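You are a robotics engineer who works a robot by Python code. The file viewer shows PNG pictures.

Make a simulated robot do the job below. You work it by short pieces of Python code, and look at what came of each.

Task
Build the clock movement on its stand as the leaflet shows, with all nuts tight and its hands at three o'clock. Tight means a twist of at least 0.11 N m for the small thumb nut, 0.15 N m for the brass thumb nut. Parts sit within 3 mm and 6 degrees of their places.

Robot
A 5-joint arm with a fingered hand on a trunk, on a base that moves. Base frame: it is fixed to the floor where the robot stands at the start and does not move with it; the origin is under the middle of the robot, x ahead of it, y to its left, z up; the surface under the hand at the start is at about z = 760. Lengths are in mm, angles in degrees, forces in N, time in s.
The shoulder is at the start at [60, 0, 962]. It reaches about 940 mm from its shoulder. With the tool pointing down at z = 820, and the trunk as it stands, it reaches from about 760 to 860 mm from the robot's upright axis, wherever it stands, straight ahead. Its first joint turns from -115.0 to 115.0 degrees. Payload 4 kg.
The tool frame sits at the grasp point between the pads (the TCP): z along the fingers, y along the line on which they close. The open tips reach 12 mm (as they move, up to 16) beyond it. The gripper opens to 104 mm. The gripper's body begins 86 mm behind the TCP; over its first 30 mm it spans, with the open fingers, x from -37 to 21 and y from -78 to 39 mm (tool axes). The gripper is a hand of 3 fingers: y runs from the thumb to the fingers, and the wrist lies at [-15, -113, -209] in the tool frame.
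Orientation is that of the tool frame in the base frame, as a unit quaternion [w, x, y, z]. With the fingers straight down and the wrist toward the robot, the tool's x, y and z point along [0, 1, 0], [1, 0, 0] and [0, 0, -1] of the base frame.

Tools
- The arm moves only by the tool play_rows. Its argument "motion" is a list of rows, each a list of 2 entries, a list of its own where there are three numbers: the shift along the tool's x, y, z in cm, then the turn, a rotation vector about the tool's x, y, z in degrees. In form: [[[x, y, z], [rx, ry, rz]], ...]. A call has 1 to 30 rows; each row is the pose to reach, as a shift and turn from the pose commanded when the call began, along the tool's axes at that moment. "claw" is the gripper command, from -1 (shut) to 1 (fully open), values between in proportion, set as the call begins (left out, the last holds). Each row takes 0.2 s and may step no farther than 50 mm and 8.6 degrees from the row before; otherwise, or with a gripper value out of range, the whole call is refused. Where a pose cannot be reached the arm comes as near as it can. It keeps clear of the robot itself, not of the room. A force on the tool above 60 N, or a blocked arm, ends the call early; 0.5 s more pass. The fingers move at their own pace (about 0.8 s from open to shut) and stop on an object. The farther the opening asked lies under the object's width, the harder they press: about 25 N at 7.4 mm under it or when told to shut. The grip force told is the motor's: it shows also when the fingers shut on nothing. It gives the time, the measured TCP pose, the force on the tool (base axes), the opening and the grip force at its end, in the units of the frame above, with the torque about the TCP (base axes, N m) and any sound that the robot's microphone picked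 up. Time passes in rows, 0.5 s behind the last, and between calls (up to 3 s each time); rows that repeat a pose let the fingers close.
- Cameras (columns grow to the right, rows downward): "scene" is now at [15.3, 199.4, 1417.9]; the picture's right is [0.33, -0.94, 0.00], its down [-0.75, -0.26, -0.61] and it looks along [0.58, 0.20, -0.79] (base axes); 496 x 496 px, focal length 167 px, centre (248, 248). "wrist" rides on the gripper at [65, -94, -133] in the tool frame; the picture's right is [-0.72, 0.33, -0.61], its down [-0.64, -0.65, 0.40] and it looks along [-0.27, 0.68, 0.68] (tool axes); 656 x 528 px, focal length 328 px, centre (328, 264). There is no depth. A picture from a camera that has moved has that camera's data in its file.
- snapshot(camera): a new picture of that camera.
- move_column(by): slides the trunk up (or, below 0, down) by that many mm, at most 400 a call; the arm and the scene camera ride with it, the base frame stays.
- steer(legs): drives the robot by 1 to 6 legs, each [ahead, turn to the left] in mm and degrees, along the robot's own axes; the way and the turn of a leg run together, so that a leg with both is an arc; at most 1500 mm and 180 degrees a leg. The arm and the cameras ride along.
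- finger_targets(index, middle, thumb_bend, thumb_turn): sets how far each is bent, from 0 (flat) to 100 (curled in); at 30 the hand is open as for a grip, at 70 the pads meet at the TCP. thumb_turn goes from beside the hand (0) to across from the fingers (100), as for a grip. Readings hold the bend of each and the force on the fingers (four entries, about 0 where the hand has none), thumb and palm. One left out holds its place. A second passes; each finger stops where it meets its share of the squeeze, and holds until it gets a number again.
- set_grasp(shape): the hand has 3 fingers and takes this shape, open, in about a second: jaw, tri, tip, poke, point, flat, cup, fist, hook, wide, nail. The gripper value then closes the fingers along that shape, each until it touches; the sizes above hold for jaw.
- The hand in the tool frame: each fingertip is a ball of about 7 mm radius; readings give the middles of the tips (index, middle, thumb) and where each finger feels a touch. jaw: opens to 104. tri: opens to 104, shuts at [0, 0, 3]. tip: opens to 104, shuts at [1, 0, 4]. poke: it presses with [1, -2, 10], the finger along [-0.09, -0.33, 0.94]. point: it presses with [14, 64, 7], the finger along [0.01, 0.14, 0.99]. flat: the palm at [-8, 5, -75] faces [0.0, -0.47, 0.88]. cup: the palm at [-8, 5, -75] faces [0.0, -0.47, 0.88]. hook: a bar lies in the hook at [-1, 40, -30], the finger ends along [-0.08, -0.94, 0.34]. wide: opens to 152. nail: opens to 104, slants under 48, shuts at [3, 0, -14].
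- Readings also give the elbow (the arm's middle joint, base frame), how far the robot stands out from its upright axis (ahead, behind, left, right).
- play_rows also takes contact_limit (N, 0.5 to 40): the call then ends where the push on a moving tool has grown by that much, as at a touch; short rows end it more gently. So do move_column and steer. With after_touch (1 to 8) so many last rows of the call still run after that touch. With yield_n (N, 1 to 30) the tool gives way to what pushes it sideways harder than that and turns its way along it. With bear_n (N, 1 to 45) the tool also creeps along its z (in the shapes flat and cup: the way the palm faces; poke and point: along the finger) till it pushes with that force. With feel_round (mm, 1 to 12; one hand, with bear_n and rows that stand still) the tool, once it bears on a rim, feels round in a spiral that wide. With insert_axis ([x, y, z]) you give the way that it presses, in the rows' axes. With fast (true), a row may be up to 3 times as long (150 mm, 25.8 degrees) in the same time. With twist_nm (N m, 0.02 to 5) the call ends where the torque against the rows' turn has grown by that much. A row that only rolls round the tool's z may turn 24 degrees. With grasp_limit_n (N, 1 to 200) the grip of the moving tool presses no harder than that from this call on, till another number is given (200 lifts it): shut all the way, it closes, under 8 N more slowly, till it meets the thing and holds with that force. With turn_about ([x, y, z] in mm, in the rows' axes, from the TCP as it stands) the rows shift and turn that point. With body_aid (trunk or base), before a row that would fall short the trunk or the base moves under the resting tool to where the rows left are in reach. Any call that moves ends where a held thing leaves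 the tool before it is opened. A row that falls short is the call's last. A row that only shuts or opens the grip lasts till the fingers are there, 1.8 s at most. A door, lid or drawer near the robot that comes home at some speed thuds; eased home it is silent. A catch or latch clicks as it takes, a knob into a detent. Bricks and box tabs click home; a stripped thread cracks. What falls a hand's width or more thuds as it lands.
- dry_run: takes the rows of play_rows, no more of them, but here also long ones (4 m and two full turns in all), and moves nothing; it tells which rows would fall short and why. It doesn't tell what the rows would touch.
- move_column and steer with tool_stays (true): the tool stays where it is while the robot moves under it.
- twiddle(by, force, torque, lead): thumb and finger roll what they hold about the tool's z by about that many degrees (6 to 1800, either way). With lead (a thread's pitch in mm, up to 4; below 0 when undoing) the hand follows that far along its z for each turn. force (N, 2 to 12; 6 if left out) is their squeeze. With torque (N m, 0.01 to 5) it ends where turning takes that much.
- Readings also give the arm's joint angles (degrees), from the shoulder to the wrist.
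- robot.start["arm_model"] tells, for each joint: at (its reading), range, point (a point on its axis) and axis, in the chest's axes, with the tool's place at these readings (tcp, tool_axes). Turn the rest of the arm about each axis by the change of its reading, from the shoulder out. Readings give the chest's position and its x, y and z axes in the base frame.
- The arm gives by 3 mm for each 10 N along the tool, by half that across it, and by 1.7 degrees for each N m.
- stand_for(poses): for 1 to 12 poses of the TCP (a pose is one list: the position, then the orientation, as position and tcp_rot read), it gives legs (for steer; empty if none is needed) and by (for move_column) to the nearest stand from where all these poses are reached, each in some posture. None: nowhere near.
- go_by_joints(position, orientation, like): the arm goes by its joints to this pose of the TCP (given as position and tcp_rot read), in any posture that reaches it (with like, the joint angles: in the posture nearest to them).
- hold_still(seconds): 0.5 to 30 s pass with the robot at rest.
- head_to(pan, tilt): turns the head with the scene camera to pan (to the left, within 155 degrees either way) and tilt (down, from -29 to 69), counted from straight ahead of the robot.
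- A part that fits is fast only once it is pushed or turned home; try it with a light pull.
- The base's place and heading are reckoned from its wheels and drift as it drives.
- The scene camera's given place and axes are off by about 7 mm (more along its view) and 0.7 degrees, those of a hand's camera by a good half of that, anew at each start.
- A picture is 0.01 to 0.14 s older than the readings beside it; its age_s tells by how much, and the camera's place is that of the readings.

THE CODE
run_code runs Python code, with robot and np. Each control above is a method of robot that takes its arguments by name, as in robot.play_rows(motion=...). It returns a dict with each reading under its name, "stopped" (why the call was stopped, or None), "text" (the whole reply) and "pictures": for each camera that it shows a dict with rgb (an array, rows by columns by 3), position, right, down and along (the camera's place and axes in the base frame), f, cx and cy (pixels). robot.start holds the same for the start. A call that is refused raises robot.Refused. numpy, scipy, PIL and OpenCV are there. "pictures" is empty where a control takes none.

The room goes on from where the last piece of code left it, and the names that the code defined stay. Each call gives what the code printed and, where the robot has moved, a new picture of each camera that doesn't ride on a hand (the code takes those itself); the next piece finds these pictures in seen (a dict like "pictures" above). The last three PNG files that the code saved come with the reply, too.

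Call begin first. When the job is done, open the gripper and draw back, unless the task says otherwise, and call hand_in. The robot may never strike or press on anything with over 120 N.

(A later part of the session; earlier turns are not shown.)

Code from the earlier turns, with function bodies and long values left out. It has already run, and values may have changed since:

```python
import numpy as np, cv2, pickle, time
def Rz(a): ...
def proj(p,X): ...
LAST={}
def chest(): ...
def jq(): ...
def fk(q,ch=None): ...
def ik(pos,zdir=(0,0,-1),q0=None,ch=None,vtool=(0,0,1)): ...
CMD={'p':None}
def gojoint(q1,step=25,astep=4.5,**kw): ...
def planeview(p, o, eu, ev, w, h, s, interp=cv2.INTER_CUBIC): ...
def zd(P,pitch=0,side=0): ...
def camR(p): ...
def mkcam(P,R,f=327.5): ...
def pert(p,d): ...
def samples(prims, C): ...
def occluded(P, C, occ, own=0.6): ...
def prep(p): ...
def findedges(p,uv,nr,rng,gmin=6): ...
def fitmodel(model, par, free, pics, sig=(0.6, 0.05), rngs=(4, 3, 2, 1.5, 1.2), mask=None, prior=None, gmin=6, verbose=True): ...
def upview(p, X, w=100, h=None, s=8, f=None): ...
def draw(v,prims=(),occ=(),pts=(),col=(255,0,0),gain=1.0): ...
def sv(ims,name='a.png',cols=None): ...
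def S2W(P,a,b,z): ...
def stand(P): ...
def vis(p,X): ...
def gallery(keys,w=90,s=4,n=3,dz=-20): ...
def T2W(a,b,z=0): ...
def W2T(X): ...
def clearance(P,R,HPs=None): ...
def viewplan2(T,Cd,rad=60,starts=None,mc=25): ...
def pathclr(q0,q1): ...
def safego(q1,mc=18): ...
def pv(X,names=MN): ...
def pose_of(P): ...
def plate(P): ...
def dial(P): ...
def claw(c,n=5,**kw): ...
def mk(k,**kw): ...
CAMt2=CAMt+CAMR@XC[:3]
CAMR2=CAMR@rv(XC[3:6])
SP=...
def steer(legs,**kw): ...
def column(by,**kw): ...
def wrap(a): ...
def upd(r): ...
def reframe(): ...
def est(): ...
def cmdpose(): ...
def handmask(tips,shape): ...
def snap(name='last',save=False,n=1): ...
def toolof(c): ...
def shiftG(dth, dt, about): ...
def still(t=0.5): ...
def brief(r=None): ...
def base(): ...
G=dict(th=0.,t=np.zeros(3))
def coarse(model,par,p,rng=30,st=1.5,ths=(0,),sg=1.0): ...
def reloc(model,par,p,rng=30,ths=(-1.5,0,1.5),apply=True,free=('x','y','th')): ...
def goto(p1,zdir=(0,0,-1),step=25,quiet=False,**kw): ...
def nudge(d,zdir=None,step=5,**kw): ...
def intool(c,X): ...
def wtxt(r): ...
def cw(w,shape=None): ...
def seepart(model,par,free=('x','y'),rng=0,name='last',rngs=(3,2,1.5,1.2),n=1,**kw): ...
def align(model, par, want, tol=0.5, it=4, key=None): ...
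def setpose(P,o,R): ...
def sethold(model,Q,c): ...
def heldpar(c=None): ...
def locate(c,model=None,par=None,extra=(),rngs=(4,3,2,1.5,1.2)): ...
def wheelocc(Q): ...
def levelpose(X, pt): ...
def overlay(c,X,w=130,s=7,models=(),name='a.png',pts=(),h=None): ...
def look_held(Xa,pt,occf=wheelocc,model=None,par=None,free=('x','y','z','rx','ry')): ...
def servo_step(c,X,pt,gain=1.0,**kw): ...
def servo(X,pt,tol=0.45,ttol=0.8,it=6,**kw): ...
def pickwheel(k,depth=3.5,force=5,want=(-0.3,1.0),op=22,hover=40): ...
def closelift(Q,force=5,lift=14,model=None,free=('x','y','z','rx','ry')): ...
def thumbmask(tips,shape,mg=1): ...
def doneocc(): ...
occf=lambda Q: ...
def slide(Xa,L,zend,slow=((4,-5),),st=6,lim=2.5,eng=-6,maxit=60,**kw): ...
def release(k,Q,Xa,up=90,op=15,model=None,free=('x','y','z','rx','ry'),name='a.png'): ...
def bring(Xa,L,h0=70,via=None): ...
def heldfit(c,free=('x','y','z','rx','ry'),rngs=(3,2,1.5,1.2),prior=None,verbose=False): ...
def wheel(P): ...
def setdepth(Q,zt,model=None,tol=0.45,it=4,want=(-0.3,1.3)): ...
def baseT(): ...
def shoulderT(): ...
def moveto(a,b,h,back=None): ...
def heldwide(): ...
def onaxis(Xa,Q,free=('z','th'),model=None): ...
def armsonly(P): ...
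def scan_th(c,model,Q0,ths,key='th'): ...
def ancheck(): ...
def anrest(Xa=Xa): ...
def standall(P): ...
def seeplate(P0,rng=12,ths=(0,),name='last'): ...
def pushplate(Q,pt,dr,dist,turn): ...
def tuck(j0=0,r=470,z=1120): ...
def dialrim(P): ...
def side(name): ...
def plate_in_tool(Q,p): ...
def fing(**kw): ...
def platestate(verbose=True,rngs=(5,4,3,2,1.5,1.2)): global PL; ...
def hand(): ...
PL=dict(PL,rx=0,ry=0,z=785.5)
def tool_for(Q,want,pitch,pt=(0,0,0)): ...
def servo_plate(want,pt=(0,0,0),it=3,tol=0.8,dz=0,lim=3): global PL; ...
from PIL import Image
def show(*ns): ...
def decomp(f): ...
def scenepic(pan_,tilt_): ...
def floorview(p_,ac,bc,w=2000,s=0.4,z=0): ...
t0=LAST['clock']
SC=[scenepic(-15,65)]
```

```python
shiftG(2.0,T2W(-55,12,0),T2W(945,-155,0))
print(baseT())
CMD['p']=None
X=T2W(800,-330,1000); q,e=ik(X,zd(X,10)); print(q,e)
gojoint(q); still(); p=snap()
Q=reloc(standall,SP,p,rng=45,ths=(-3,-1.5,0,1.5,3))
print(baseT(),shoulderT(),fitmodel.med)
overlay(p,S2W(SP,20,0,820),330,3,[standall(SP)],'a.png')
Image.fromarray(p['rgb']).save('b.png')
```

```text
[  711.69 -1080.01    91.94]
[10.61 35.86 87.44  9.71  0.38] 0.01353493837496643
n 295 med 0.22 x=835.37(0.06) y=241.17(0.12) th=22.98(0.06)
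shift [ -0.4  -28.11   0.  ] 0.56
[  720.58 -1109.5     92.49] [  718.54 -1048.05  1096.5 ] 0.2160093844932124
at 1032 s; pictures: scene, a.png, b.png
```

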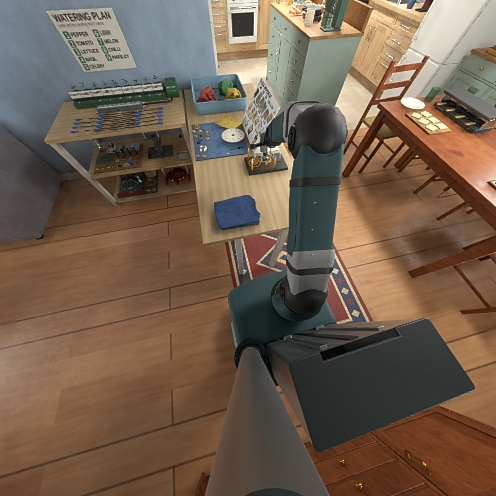

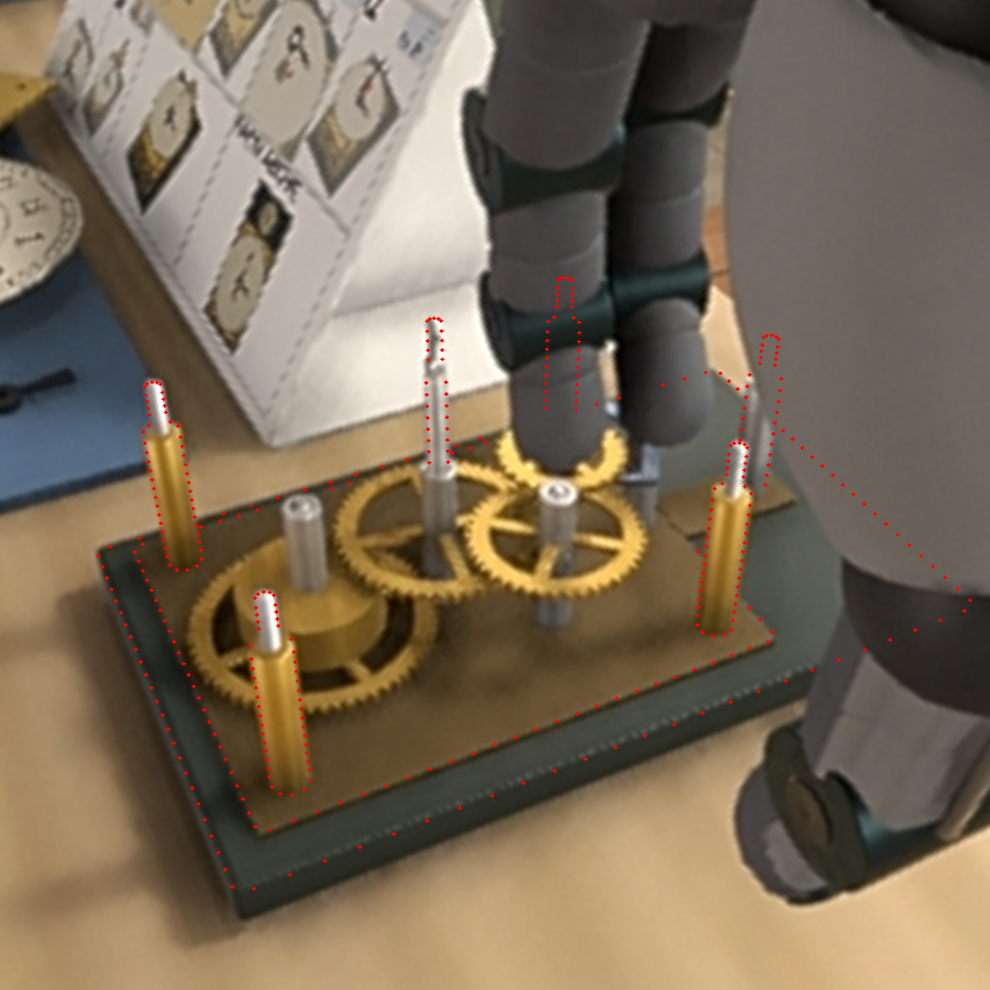

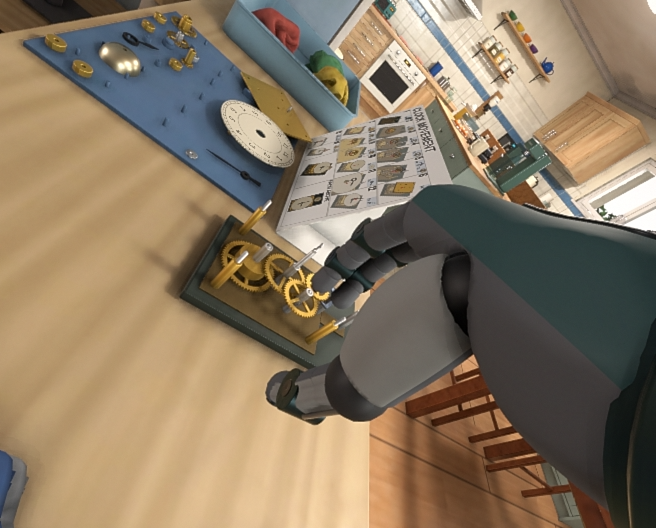

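```python
tuck(0)
SC=[scenepic(-10,65)]
def floorview(p_,ac,bc,w=2000,s=0.4,z=0,g=100):
    im=planeview(p_,T2W(ac,bc,z),T2W(0,-1,0),T2W(-1,0,0),w,w,s).copy()
    for a in range(-1500,2001,g):
        v=int((ac-a+w/2)*s)
        if 0<=v<w*s: cv2.line(im,(0,v),(8,v),(255,255,0),1); cv2.putText(im,str(a),(10,v+4),0,0.4,(255,255,0))
        for b in range(-2500,1501,g):
            u=int((bc-b+w/2)*s); cv2.circle(im,(u,v),1,(255,255,0),-1)
    for b in range(-2500,1501,g):
        u=int((bc-b+w/2)*s)
        if 0<=u<w*s: cv2.line(im,(u,0),(u,8),(255,255,0),1); cv2.putText(im,str(b),(u-15,20),0,0.4,(255,255,0))
    return im
sv([floorview(SC[0],720,-600,760,1.0),floorview(SC[0],720,-500,760,1.0,z=760)],'b.png')
for d in (50,40,30):
    t0=LAST['clock']; r=steer([[d,0]]); print(d,baseT(),'dt %.1f'%(LAST['clock']-t0),wtxt(r)[:3])
    if r['stopped']: break
```

```text
base [1071.5, -670.2, 112.4] None
50 [  717.48 -1055.2     92.49] dt 1.4 ['ft_force: [-0.2, 0.2, 0.4]', 'moment: [0.01, 0.01, 0.02]', 'grip_width: 52.1']
base [1059.2, -631.1, 112.7] None
40 [  719.23 -1014.25    92.79] dt 1.1 ['ft_force: [0.5, 0.3, -0.5]', 'moment: [0.02, 0.04, -0.03]', 'grip_width: 52.1']
base [1044.7, -604.2, 113.0] None
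30 [ 714.75 -984.02   93.09] dt 1.1 ['ft_force: [-0.2, 0.7, 0.7]', 'moment: [-0.04, 0.0, 0.0]', 'grip_width: 52.1']
at 1042 s; pictures: scene, b.png
```

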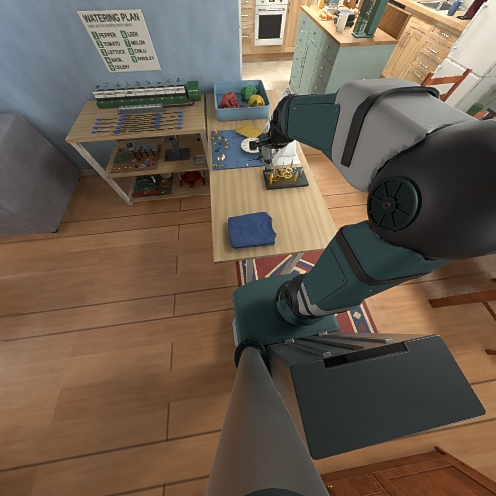

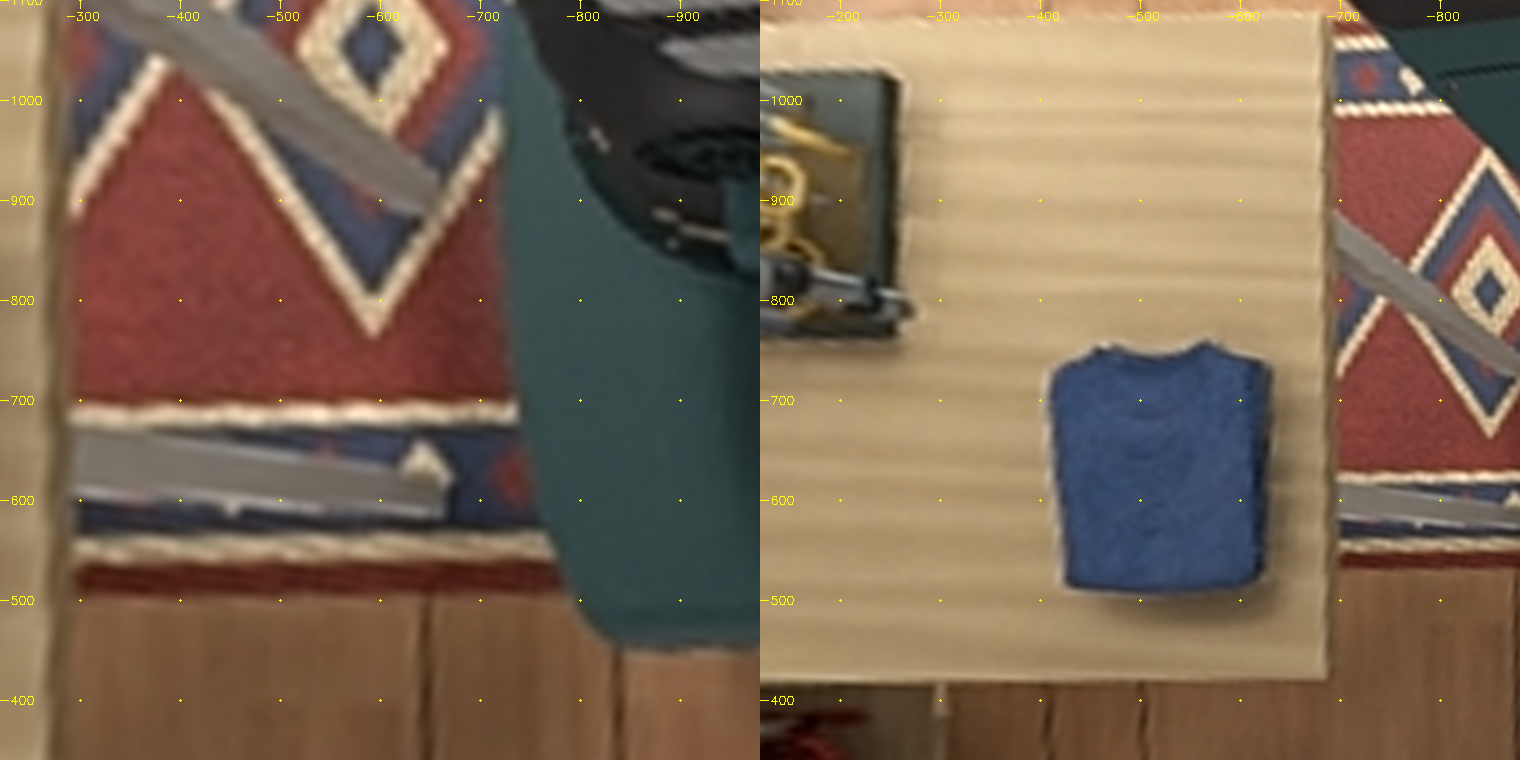

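```python
def leg(d,t=0):
    t0=LAST['clock']; b0=baseT(); r=upd(robot.steer(legs=[[float(d),float(t)]])); CMD['p']=None
    b1=baseT(); print('leg',round(d,1),round(t,1),'->',b1.round(1),'moved %.1f %.1f'%(np.linalg.norm((b1-b0)[:2]),wrap(b1[2]-b0[2])),'dt %.1f'%(LAST['clock']-t0),r['stopped'],[l for l in r['text'].split('\n') if ':' not in l or l.split(':')[0] not in r])
    return r
leg(-30); leg(-30)
leg(0,wrap(62-baseT()[2]))
leg(30);leg(30);leg(25)
leg(0,wrap(85-baseT()[2]))
leg(20)
```

```text
leg -30 0 -> [  720.7 -1013.     92.9] moved 29.6 -0.2 dt 1.1 None []
leg -30 0 -> [  717.6 -1044.     92.8] moved 31.1 -0.1 dt 1.4 None []
leg 0 -30.8 -> [  717.8 -1041.4    62.7] moved 2.6 -30.1 dt 2.1 None []
leg 30 0 -> [  730.8 -1016.4    62.5] moved 28.1 -0.2 dt 1.4 None []
leg 30 0 -> [ 743.7 -989.4   62.7] moved 30.0 0.2 dt 1.4 None []
leg 25 0 -> [ 759.7 -965.1   62.7] moved 29.1 0.0 dt 1.1 None []
leg 0 22.3 -> [ 757.7 -965.4   84.7] moved 2.0 22.0 dt 1.7 None []
leg 20 0 -> [ 762.8 -944.    84.9] moved 22.1 0.2 dt 1.1 None []
at 1053 s; pictures: scene
```

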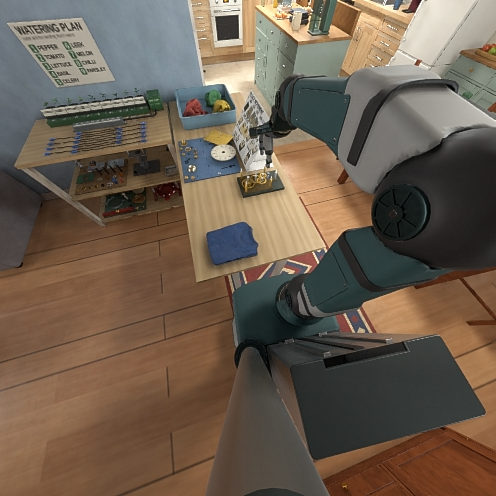

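```python
rng_=np.random.default_rng(0)
tg=[T2W(760,-660,60),T2W(900,-620,30),T2W(600,-620,30),T2W(950,-800,80),T2W(1020,-940,80)]
best=[]
for i in range(30000):
    q=np.array([rng_.uniform(50,100),rng_.uniform(20,120),rng_.uniform(10,140),rng_.uniform(-110,110),rng_.uniform(-170,170)])
    P,R=fk(q); t=W2T(P)
    if t[2]<620 or t[2]>1100 or t[0]<1180 or t[0]>1450: continue
    c=mkcam(P+R@CAMt2,R@CAMR2); X=np.array(tg)
    if ((X-c['position'])@c['along']).min()<50: continue
    uv=proj(c,X)
    if uv[:,0].min()<15 or uv[:,0].max()>330 or uv[:,1].min()<15 or uv[:,1].max()>500: continue
    best.append((np.linalg.norm(c['position']-tg[0])+abs(q[4])*0.3,q,t))
best.sort(key=lambda x:x[0])
for b_ in best[:8]: print(round(b_[0]),b_[1].round(),b_[2].round())
print(jq())
```

```text
862 [ 60.  74.  77.  41. -54.] [1189. -716.  636.]
890 [ 65.  79.  64.  56. -12.] [1211. -717.  654.]
892 [ 73.  72.  84.  36. -88.] [1211. -827.  626.]
893 [ 71.  92.  43.  77. -25.] [1206. -781.  641.]
899 [ 50.  81.  54.  55. -50.] [1222. -592.  661.]
900 [ 62.  95.  34.  85. -20.] [1200. -705.  664.]
911 [ 53.  66.  82.  38. -74.] [1205. -651.  688.]
912 [63. 89. 44. 77. 42.] [1207. -673.  656.]
[  0.1  -5.4 113.5  35.   -0.1]
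at 1053 s; pictures: none, as the robot has not moved
```

```python
q0=jq().copy(); q=q0.copy(); q[0]=80; gojoint(q)
gojoint([80,50,84,36,-60]); gojoint([78,68,84,36,-85]); still(); p=snap('bs'); brief()
Image.fromarray(p['rgb']).resize((1312,1056),Image.LANCZOS).save('a.png')
print(W2T(p['position']))
sv([floorview(p,780,-800,760,1.0,z=0),floorview(p,780,-800,760,1.0,z=100)],'b.png')
gojoint([80,50,84,36,-60]); gojoint(q); gojoint(q0); print(baseT())
```

```text
t1066 T [1246.  -863.8  667.6] yaw 97.6 z [-0.09, -0.614, -0.784] F [-0.17, -0.04, 0.17] M [-0.02, -0.02, -0.02] w 52.1 gf 0.1 stop None {}
[1204.51 -857.98  836.93]
[ 762.76 -943.97   84.89]
at 1078 s; pictures: scene, a.png, b.png
```

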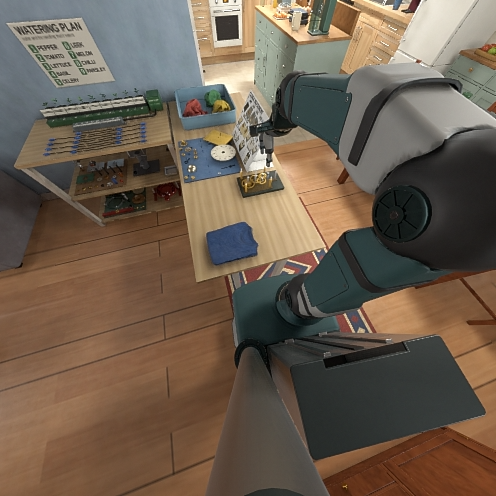

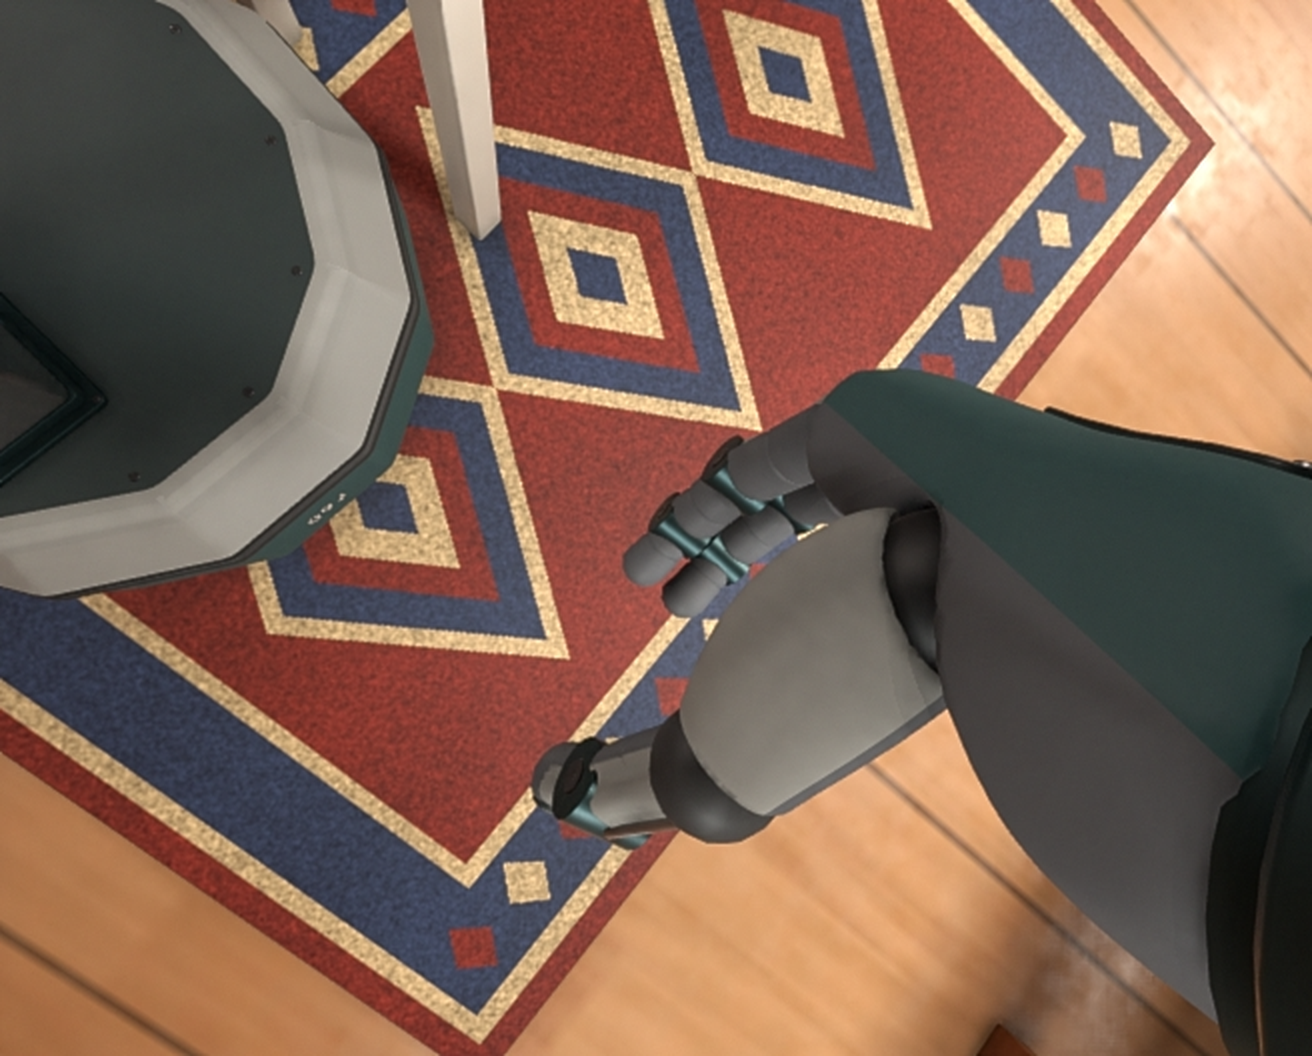

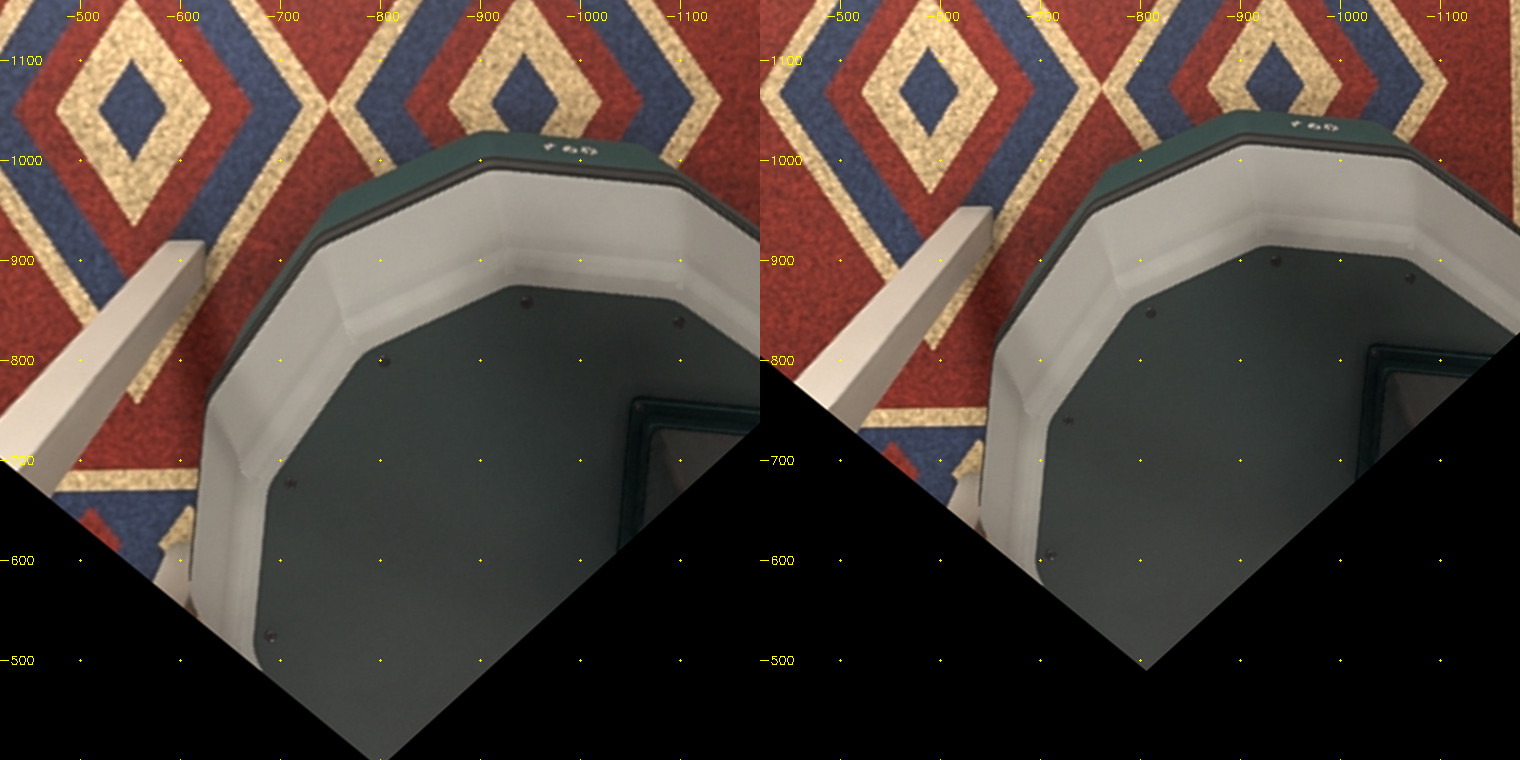

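```python
leg(-95)
def armpose(j0,r,z,pitch=0,side_=0):
    c,C=chest(); az=np.radians(-j0)
    X=c+C@[60+r*np.cos(az),r*np.sin(az),0]; X[2]=z
    q0=jq().copy(); q0[0]=j0
    q,e=ik(X,zd(X,pitch,side_),q0=q0); assert e<0.5,e
    return q
gojoint(armpose(0,540,1000,-9,-5))
leg(0,wrap(45-baseT()[2]))
q=armpose(-45,540,1000,-9,-5); gojoint(q); print(jq(),q)
leg(0,wrap(0-baseT()[2]))
for j in (-65,-72,-78):
    q=armpose(j,540,1000,-9,-5); r=gojoint(q); print(j,jq(),q.round(1),'short' in r['text'],r['stopped'])
brief(); print(baseT())
upd(robot.head_to(pan=60,tilt=55))
```

```text
leg -95 0 -> [  744.7 -1041.2    85.2] moved 98.9 0.3 dt 1.7 None []
leg 0 -40.2 -> [  752.1 -1045.2    46.7] moved 8.4 -38.5 dt 2.3 None []
[-44.   20.2 105.1  26.9  -8.6] [-43.97  20.36 105.27  26.59  -8.48]
leg 0 -46.8 -> [  752.4 -1044.6     0.5] moved 0.6 -46.3 dt 2.8 None []
-65 [-64.   19.8 105.4  26.8  -8.6] [-64.   20.4 105.3  26.6  -8.5] False None
-72 [-71.   20.3 105.3  26.5  -8.4] [-71.   20.3 105.3  26.6  -8.5] False None
-78 [-76.8  20.  105.2  26.8  -8.6] [-77.   20.4 105.3  26.6  -8.5] False None
t1095 T [ 918.3 -513.2 1004.1] yaw 84.3 z [0.055, -0.167, -0.985] F [-0.4, -0.4, -0.1] M [0.01, -0.03, 0.01] w 52.1 gf 0.1 stop None {}
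[  752.36 -1044.64     0.49]
at 1097 s; pictures: scene
```

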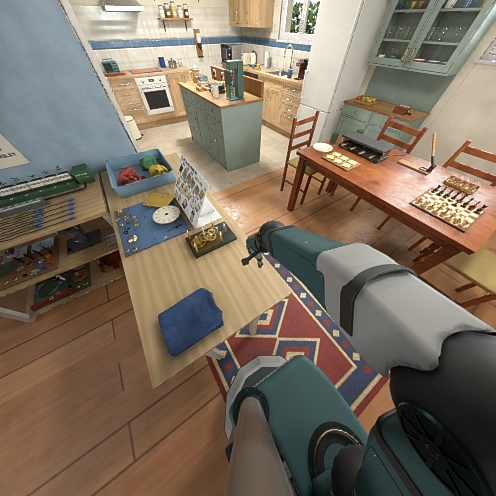

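```python
leg(-502,-45); brief()
S1=scenepic(60,55)
leg(-502,wrap(-90-baseT()[2])); brief()
S2=scenepic(60,55)
sv([floorview(S1,600,-400,1400,0.55,z=760,g=200),floorview(S2,600,-200,1400,0.55,z=760,g=200)],'b.png')
```

```text
leg -502 -45 -> [ 292.  -857.9  -42.4] moved 496.8 -42.9 dt 3.2 None []
t1100 T [ 767.7 -578.1 1000.1] yaw 41.0 z [-0.068, -0.169, -0.983] F [-0.7, -0.4, 0.2] M [0.02, 0.0, 0.0] w 52.1 gf 0.0 stop None {}
leg -502 -47.5 -> [  91.3 -418.   -87.3] moved 483.4 -44.8 dt 3.5 None []
t1105 T [ 627.  -564.7  998.1] yaw -3.5 z [-0.164, -0.061, -0.985] F [0.1, -0.3, 0.4] M [0.0, 0.0, -0.03] w 52.1 gf 0.1 stop None {}
at 1107 s; pictures: scene, b.png
```

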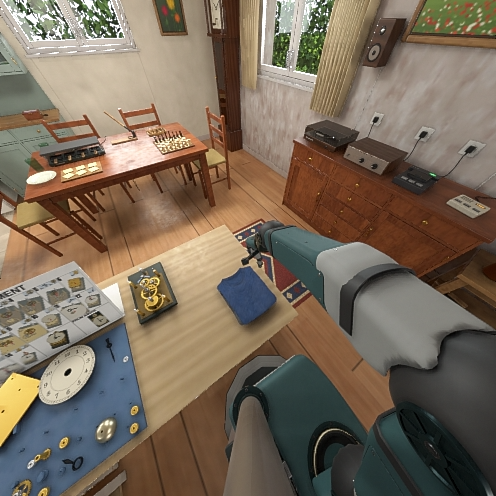

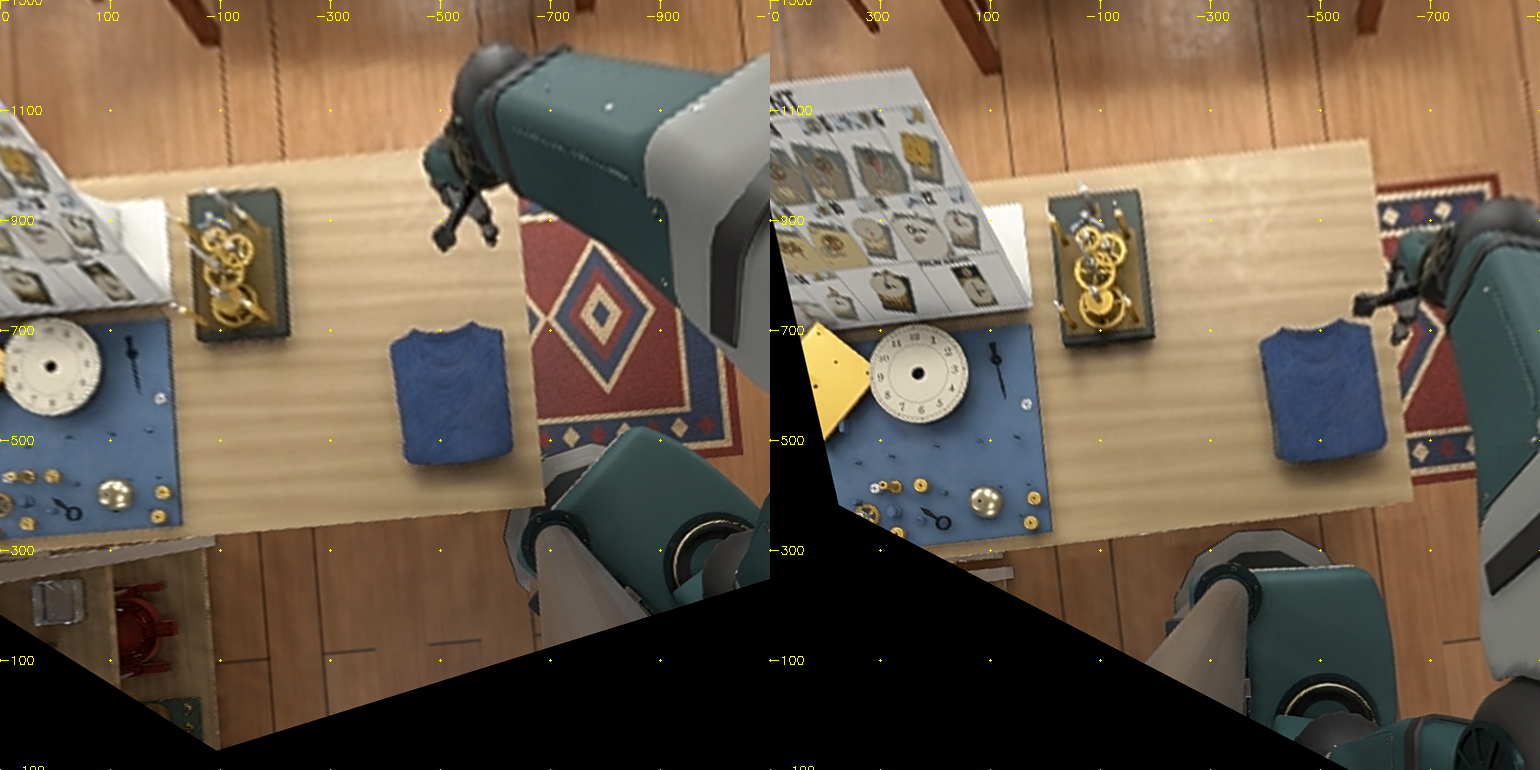

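```python
shiftG(-5.5,T2W(85,-27,0),T2W(675,-116,0)); CMD['p']=None
print(baseT())
def leg(d,t=0,quiet=False,**kw):
    t0=LAST['clock']; b0=baseT(); w0=base().copy(); r=upd(robot.steer(legs=[[float(d),float(t)]],**kw)); CMD['p']=None
    w1=base(); dh=wrap(w1[2]-w0[2])
    shiftG(0.035*dh,np.zeros(3),np.r_[(w0[:2]+w1[:2])/2,0])
    b1=baseT()
    if not quiet: print('leg',round(d,1),round(t,1),'->',b1.round(1),'moved %.1f %.1f'%(np.linalg.norm((b1-b0)[:2]),wrap(b1[2]-b0[2])),'dt %.1f'%(LAST['clock']-t0),r['stopped'])
    return r
leg(-300); 
leg(0,wrap(-30-baseT()[2]))
X=T2W(740,-190,980); q,e=ik(X,zd(X,0)); print(q,e); gojoint(q); still(); p=snap()
Q=reloc(standall,SP,p,rng=45,ths=(-3,-1.5,0,1.5,3))
print(baseT(),shoulderT(),fitmodel.med)
overlay(p,S2W(SP,20,0,820),330,3,[standall(SP)],'a.png')
```

```text
[ 150.06 -387.69  -92.81]
leg -300 0 -> [163.2 -87.6 -92.3] moved 300.3 0.5 dt 2.1 None
leg 0 62.3 -> [161.9 -90.1 -32.7] moved 2.8 59.6 dt 3.1 None
[-23.76  16.65 116.9    9.45   0.  ] 0.012158678100615862
n 455 med 0.19 x=865.71(0.06) y=214.06(0.04) th=24.49(0.03)
shift [-17.3    8.89   0.  ] -0.95
[145.7  -69.31 -33.73] [ 197.79 -104.68 1092.  ] 0.18546531126345392
at 1118 s; pictures: scene, a.png
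```

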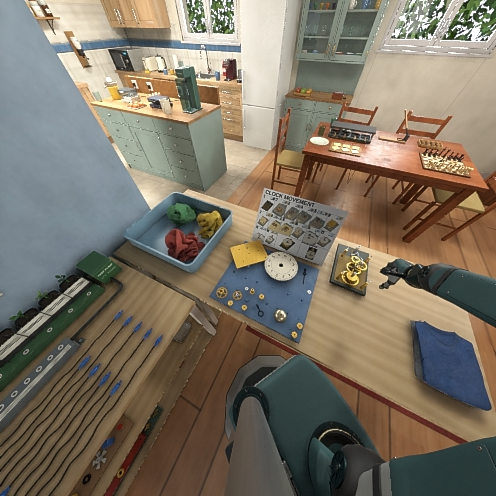

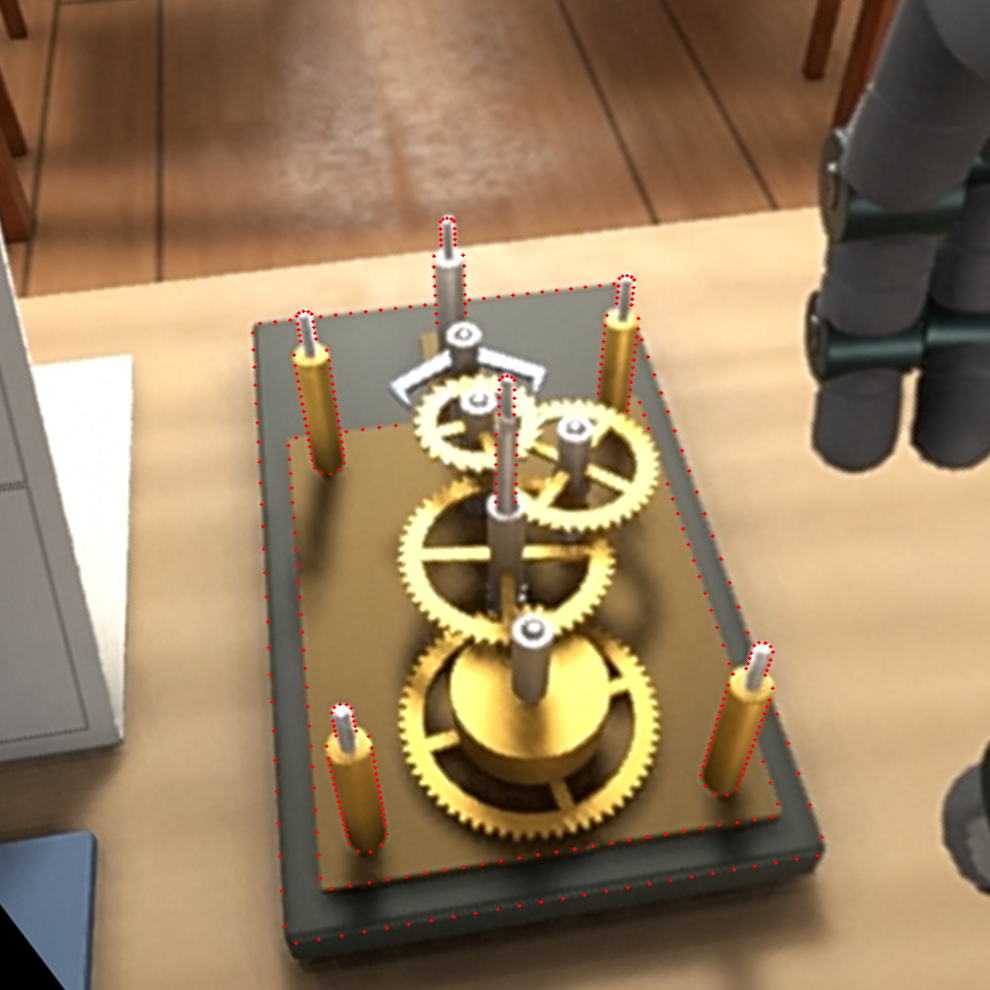

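```python
PIT,SID=-10.5,-5
gojoint(armpose(-30,520,1000,0,0))
leg(0,wrap(-68-baseT()[2])); leg(-60); leg(0,wrap(-30-baseT()[2]))
print(shoulderT())
o,R=pose_of(PL)
X=o+R@[0,50,110]; q,e=ik(X,zd(X,PIT,SID),q0=[-68,50,60,40,-8]); print(q,e,'yaw',np.degrees(np.arctan2(*W2T(fk(q)[1][:,1])[1::-1])))
qa=armpose(q[0],600,960,PIT,SID); gojoint(qa); gojoint(q); still(); p=snap()
Q=reloc(plate,PL,p,rng=30,ths=(-2,0,2)); print(fitmodel.med,shoulderT(),baseT())
brief(); plate_in_tool(PL,p)
overlay(p,o,260,4,[plate(PL)],'a.png')
```

```text
leg 0 -34.3 -> [150.7 -70.4 -67.2] moved 5.1 -33.4 dt 2.1 None
leg -60 0 -> [125.9 -12.9 -67.3] moved 62.6 -0.1 dt 1.2 None
leg 0 37.3 -> [123.7 -17.4 -30.6] moved 5.0 36.6 dt 2.4 None
[ 177.86  -45.83 1090.8 ]
[-67.61  64.54  44.45  44.74  -8.41] 0.012726110769892222 yaw 43.87247487196232
n 128 med 0.21 x=517.51(0.05) y=633.89(0.05) th=-21.18(0.05)
shift [-0.45 -0.08  0.  ] -0.20
0.21287653574861115 [ 176.09  -43.98 1090.8 ] [121.95 -15.37 -30.82]
t1131 T [763.2 409.7 896.6] yaw 43.7 z [-0.093, -0.179, -0.98] F [0.27, 0.07, 0.15] M [0.04, 0.01, 0.02] w 52.1 gf 0.1 stop None {}
plate centre in tool [  5.13 -28.87 118.62] b axis [ 0.01  0.98 -0.19] up [-0.06 -0.19 -0.98]
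at 1131 s; pictures: scene, a.png
```

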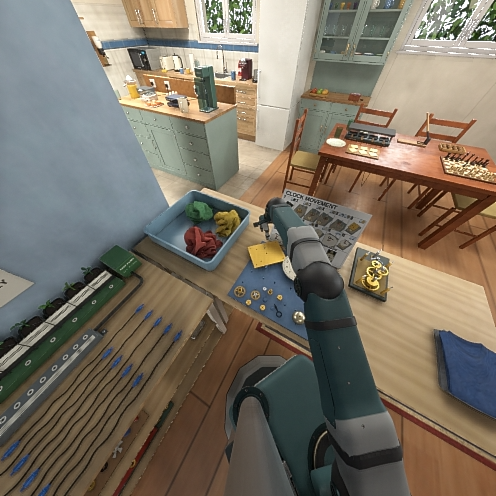

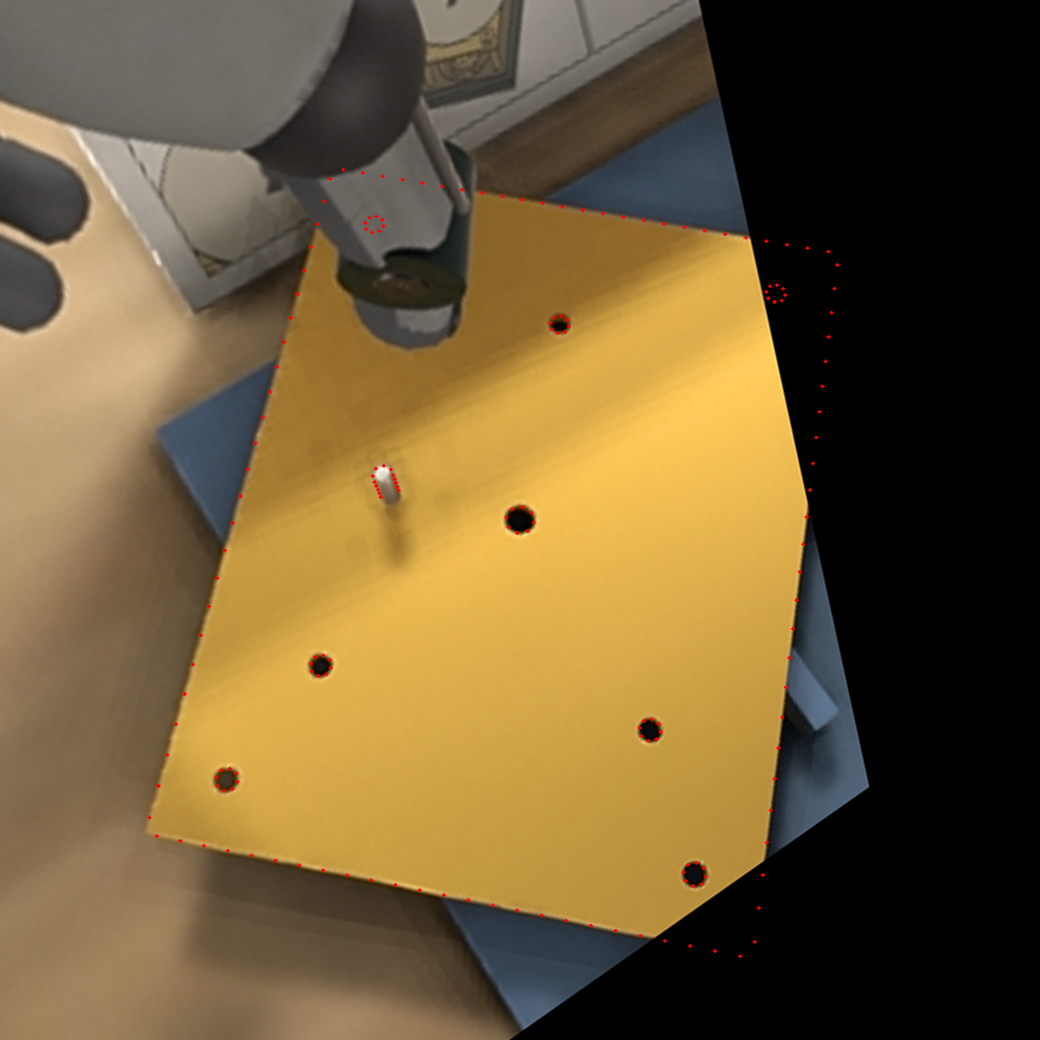

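```python
STUD=(PL['sa'],PL['sb'],10.0); WANT=np.array([-0.2,-18.2,1.1])
def toolfor(Q,want,pt,pit,sid):
    o,R=pose_of(Q); o=o+R@np.array(pt,float); X=o.copy()
    for i in range(4):
        z=zd(X,pit,sid); q,e=ik(X,z); X=o-fk(q)[1]@np.array(want,float)
    return X,z
X,z=toolfor(PL,WANT,STUD,PIT,SID); print(W2T(X))
goto(X+[0,0,28],z,step=12)
def servo2(dz,it=3,tol=0.6,lim=3):
    global PL
    for i in range(it):
        still(); p=snap()
        PL=fitmodel(plate,PL,['x','y','th','z'],[p],sig=None,rngs=(4,3,2,1.5,1.2),prior=dict(z=0.5),verbose=False)[0]
        o,R=pose_of(PL); t=intool(p,o+R@np.array(STUD)); Rt=toolof(p)[1]
        d=Rt@(t-WANT)+[0,0,dz]
        print('stud in tool',t,'b axis',(Rt.T@R[:,1]).round(3),'d',(R.T@d),'med %.2f'%fitmodel.med)
        if np.linalg.norm(d)<tol or i==it-1: return p
        r=nudge(d*(1 if np.linalg.norm(d)>3 else 0.8),step=3,contact_limit=lim)
        if r['stopped']: return p
p=servo2(24)
p=servo2(6)
hand()
overlay(p,toolof(p)[0],110,8,[plate(PL)],'a.png')
```

```text
[764.15 409.01 793.11]
t1133 T [765.5 409.2 821.6] yaw 43.6 z [-0.093, -0.179, -0.979] F [0.3, -0.1, -0.1] M [0.01, -0.01, -0.01] w 52.1 gf 0.0 stop None {}
stud in tool [  2.24 -14.57  28.95] b axis [ 0.01  0.98 -0.19] d [-0.64 -1.8  -4.12] med 0.20
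stud in tool [  0.36 -13.44  25.55] b axis [ 0.01  0.98 -0.19] d [ 1.03 -0.06 -0.89] med 0.22
stud in tool [  1.52 -13.71  24.06] b axis [ 0.01  0.98 -0.19] d [-0.22  0.01  0.54] med 0.14
stud in tool [  1.51 -13.71  24.1 ] b axis [ 0.01  0.98 -0.19] d [ -0.2   0.  -17.5] med 0.15
stud in tool [ -0.21 -16.45   7.35] b axis [ 0.01  0.98 -0.2 ] d [ 0.43  0.5  -0.46] med 0.18
stud in tool [ -0.42 -16.94   6.24] b axis [ 0.01  0.98 -0.19] d [0.55 0.24 0.74] med 0.21
w 52.1 gf 0.0 ff [0.1, 0.0, 0.0] tips [[5.7, 33.0, 3.1], [-10.5, 33.5, 4.5], [0.1, -33.6, 2.9]] touch None F [0.21, 0.43, -0.23] M [0.0, 0.0, 0.01]
at 1139 s; pictures: scene, a.png
```

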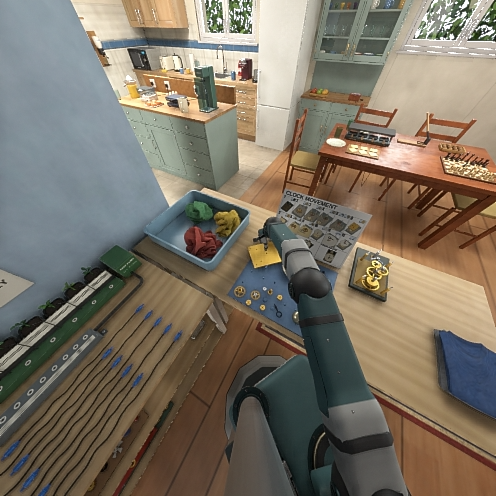

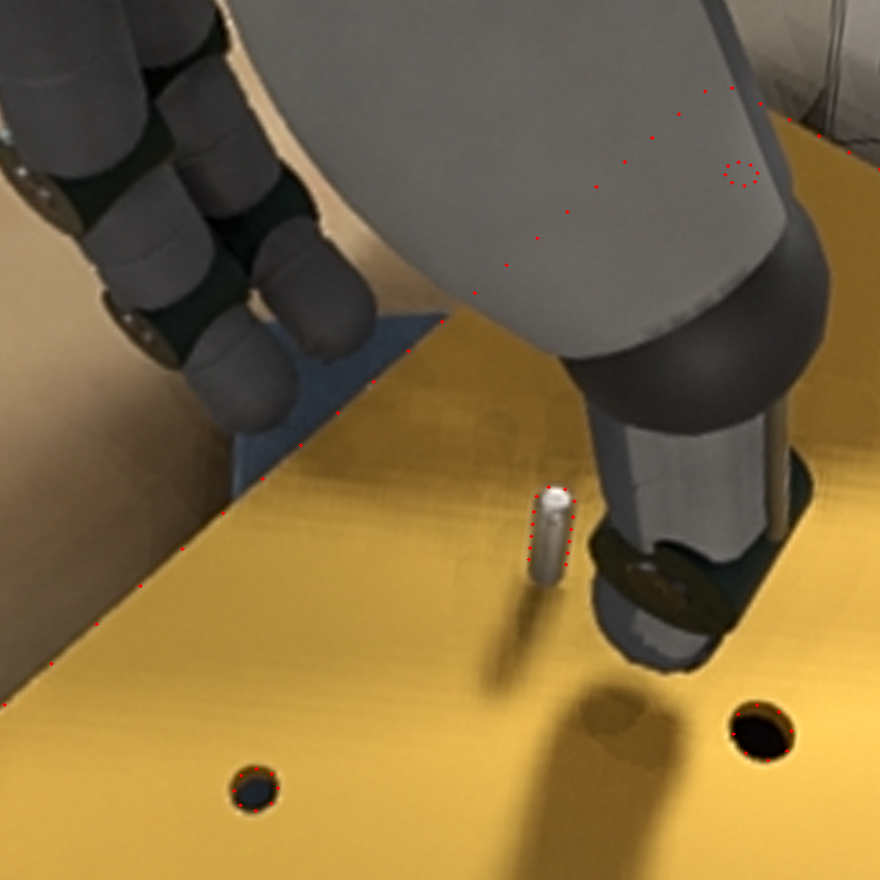

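```python
claw(cw(45),3); hand()
o,R=pose_of(PL)
r=nudge(R@[0.4,0,0]+[0,0,-4],step=2,contact_limit=1.5); brief()
for i in range(5):
    if r['stopped']: break
    r=nudge([0,0,-1.0],step=1,contact_limit=1.5); still(); p=snap(); print('stud in tool',intool(p,o+R@np.array(STUD)),LAST['mean force'],LAST['finger forces'],LAST.get('touch'))
    if LAST['mean force'][2]>1.0: break
still(); p=snap(); print('stud in tool',intool(p,o+R@np.array(STUD))); hand()
overlay(p,toolof(p)[0],110,8,[plate(PL)],'a.png')
```

```text
w 46.7 gf 0.0 ff [0.1, 0.1, 0.0] tips [[5.1, 30.2, 3.7], [-10.5, 29.5, 3.2], [0.3, -31.2, 3.4]] touch None F [0.04, -0.29, -0.19] M [-0.03, 0.01, -0.01]
t1141 T [763.7 409.8 794.7] yaw 43.7 z [-0.095, -0.18, -0.979] F [-0.4, 0.7, -0.4] M [0.01, 0.02, -0.02] w 45.9 gf 0.0 stop None {}
stud in tool [ -0.62 -18.67   2.15] [0.04, -0.33, -0.01] [0.0, 0.1, 0.1, 0.0, 0.0, 0.0] None
stud in tool [ -1.42 -17.83   1.14] [0.37, -0.22, 0.05] [0.0, 0.1, 0.0, 0.0, 0.2, 0.0] None
STOPPED stopped in row 1: the force on the tool changed by as much as was asked; the commanded pose now lies on the row's line, as far along as the tool got
stud in tool [ -1.4  -18.32   1.16] [-0.11, -0.05, 1.14] [0.0, 0.1, 0.0, 0.1, 0.7, 0.1] [None, None, [3.6, -34.3, 12.5]]
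stud in tool [ -1.4  -18.53   1.1 ]
w 46.9 gf 0.0 ff [0.0, 0.0, 0.0] tips [[5.1, 30.2, 3.7], [-10.5, 29.5, 3.2], [0.2, -30.1, 2.2]] touch None F [-0.22, -0.59, 0.79] M [0.03, -0.04, 0.01]
at 1146 s; pictures: scene, a.png
```

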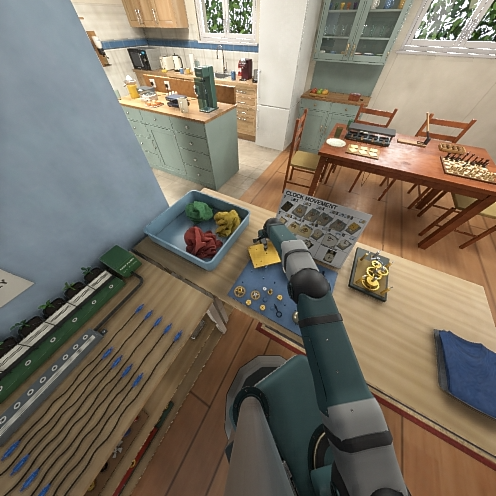

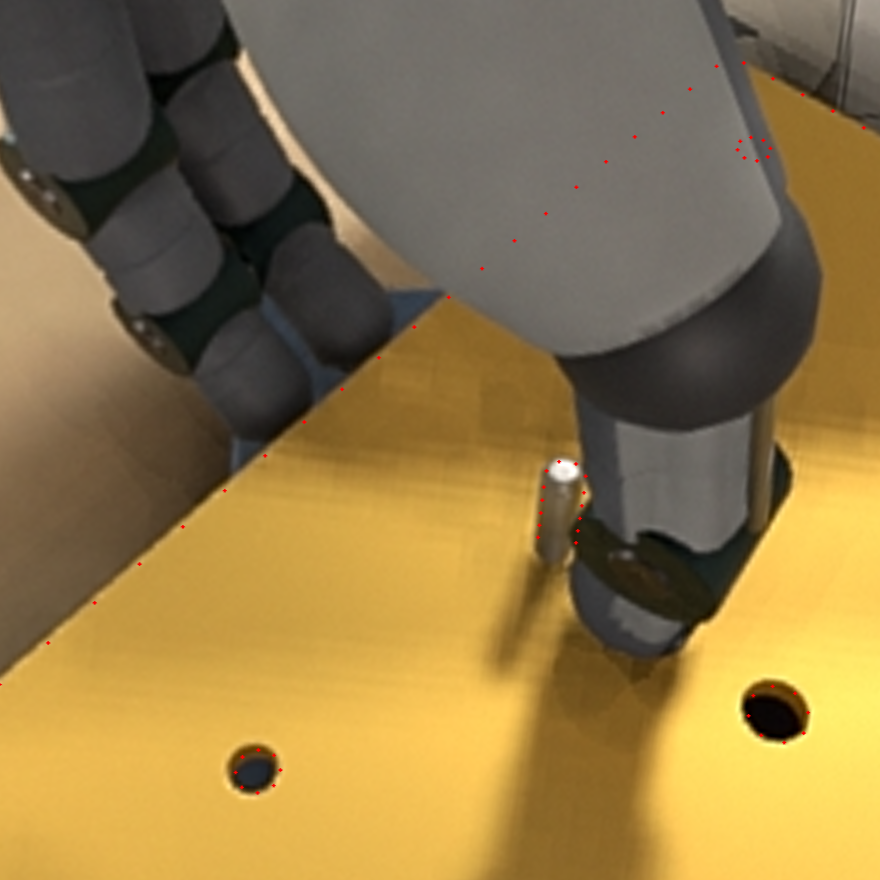

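```python
def studnow():
    global PL
    still(); p=snap()
    Q=fitmodel(plate,PL,['x','y','th','z'],[p],sig=None,rngs=(4,3,2,1.5,1.2),prior=dict(z=0.5),verbose=False)[0]; PL=Q
    o,R=pose_of(PL); t=intool(p,o+R@np.array(STUD)); print('stud in tool',t,'b axis',(toolof(p)[1].T@R[:,1]).round(3),'med %.2f'%fitmodel.med); return t,p
t,p=studnow()
for i in range(3):
    if abs(t[0]-0.0)<0.5: break
    nudge(R[:,0]*(-(t[0]-0.0))*0.9,step=1); t,p=studnow()
r=claw(-1,4,grasp_limit_n=6); still(); hand()
t,p=studnow()
overlay(p,toolof(p)[0],110,8,[plate(PL)],'a.png')
```

```text
stud in tool [ -1.38 -18.36   0.64] b axis [ 0.01  0.98 -0.19] med 0.20
stud in tool [ -0.57 -18.39   0.68] b axis [ 0.01  0.98 -0.2 ] med 0.18
stud in tool [  1.1  -18.26  -0.23] b axis [ 0.01  0.98 -0.2 ] med 0.21
stud in tool [  0.15 -18.34   0.14] b axis [ 0.01  0.98 -0.2 ] med 0.15
w 36.9 gf 6.5 ff [3.7, 2.1, 7.1] tips [[6.1, 24.8, 3.9], [-10.9, 24.8, 4.0], [0.1, -26.3, 3.7]] touch [[6.3, 19.5, 4.7], [-10.8, 19.7, 4.2], [1.6, -27.0, 7.7]] F [0.94, 1.33, 3.35] M [-0.13, 0.07, 0.05]
stud in tool [  0.   -19.06   1.2 ] b axis [ 0.01  0.98 -0.2 ] med 0.16
at 1153 s; pictures: scene, a.png
```

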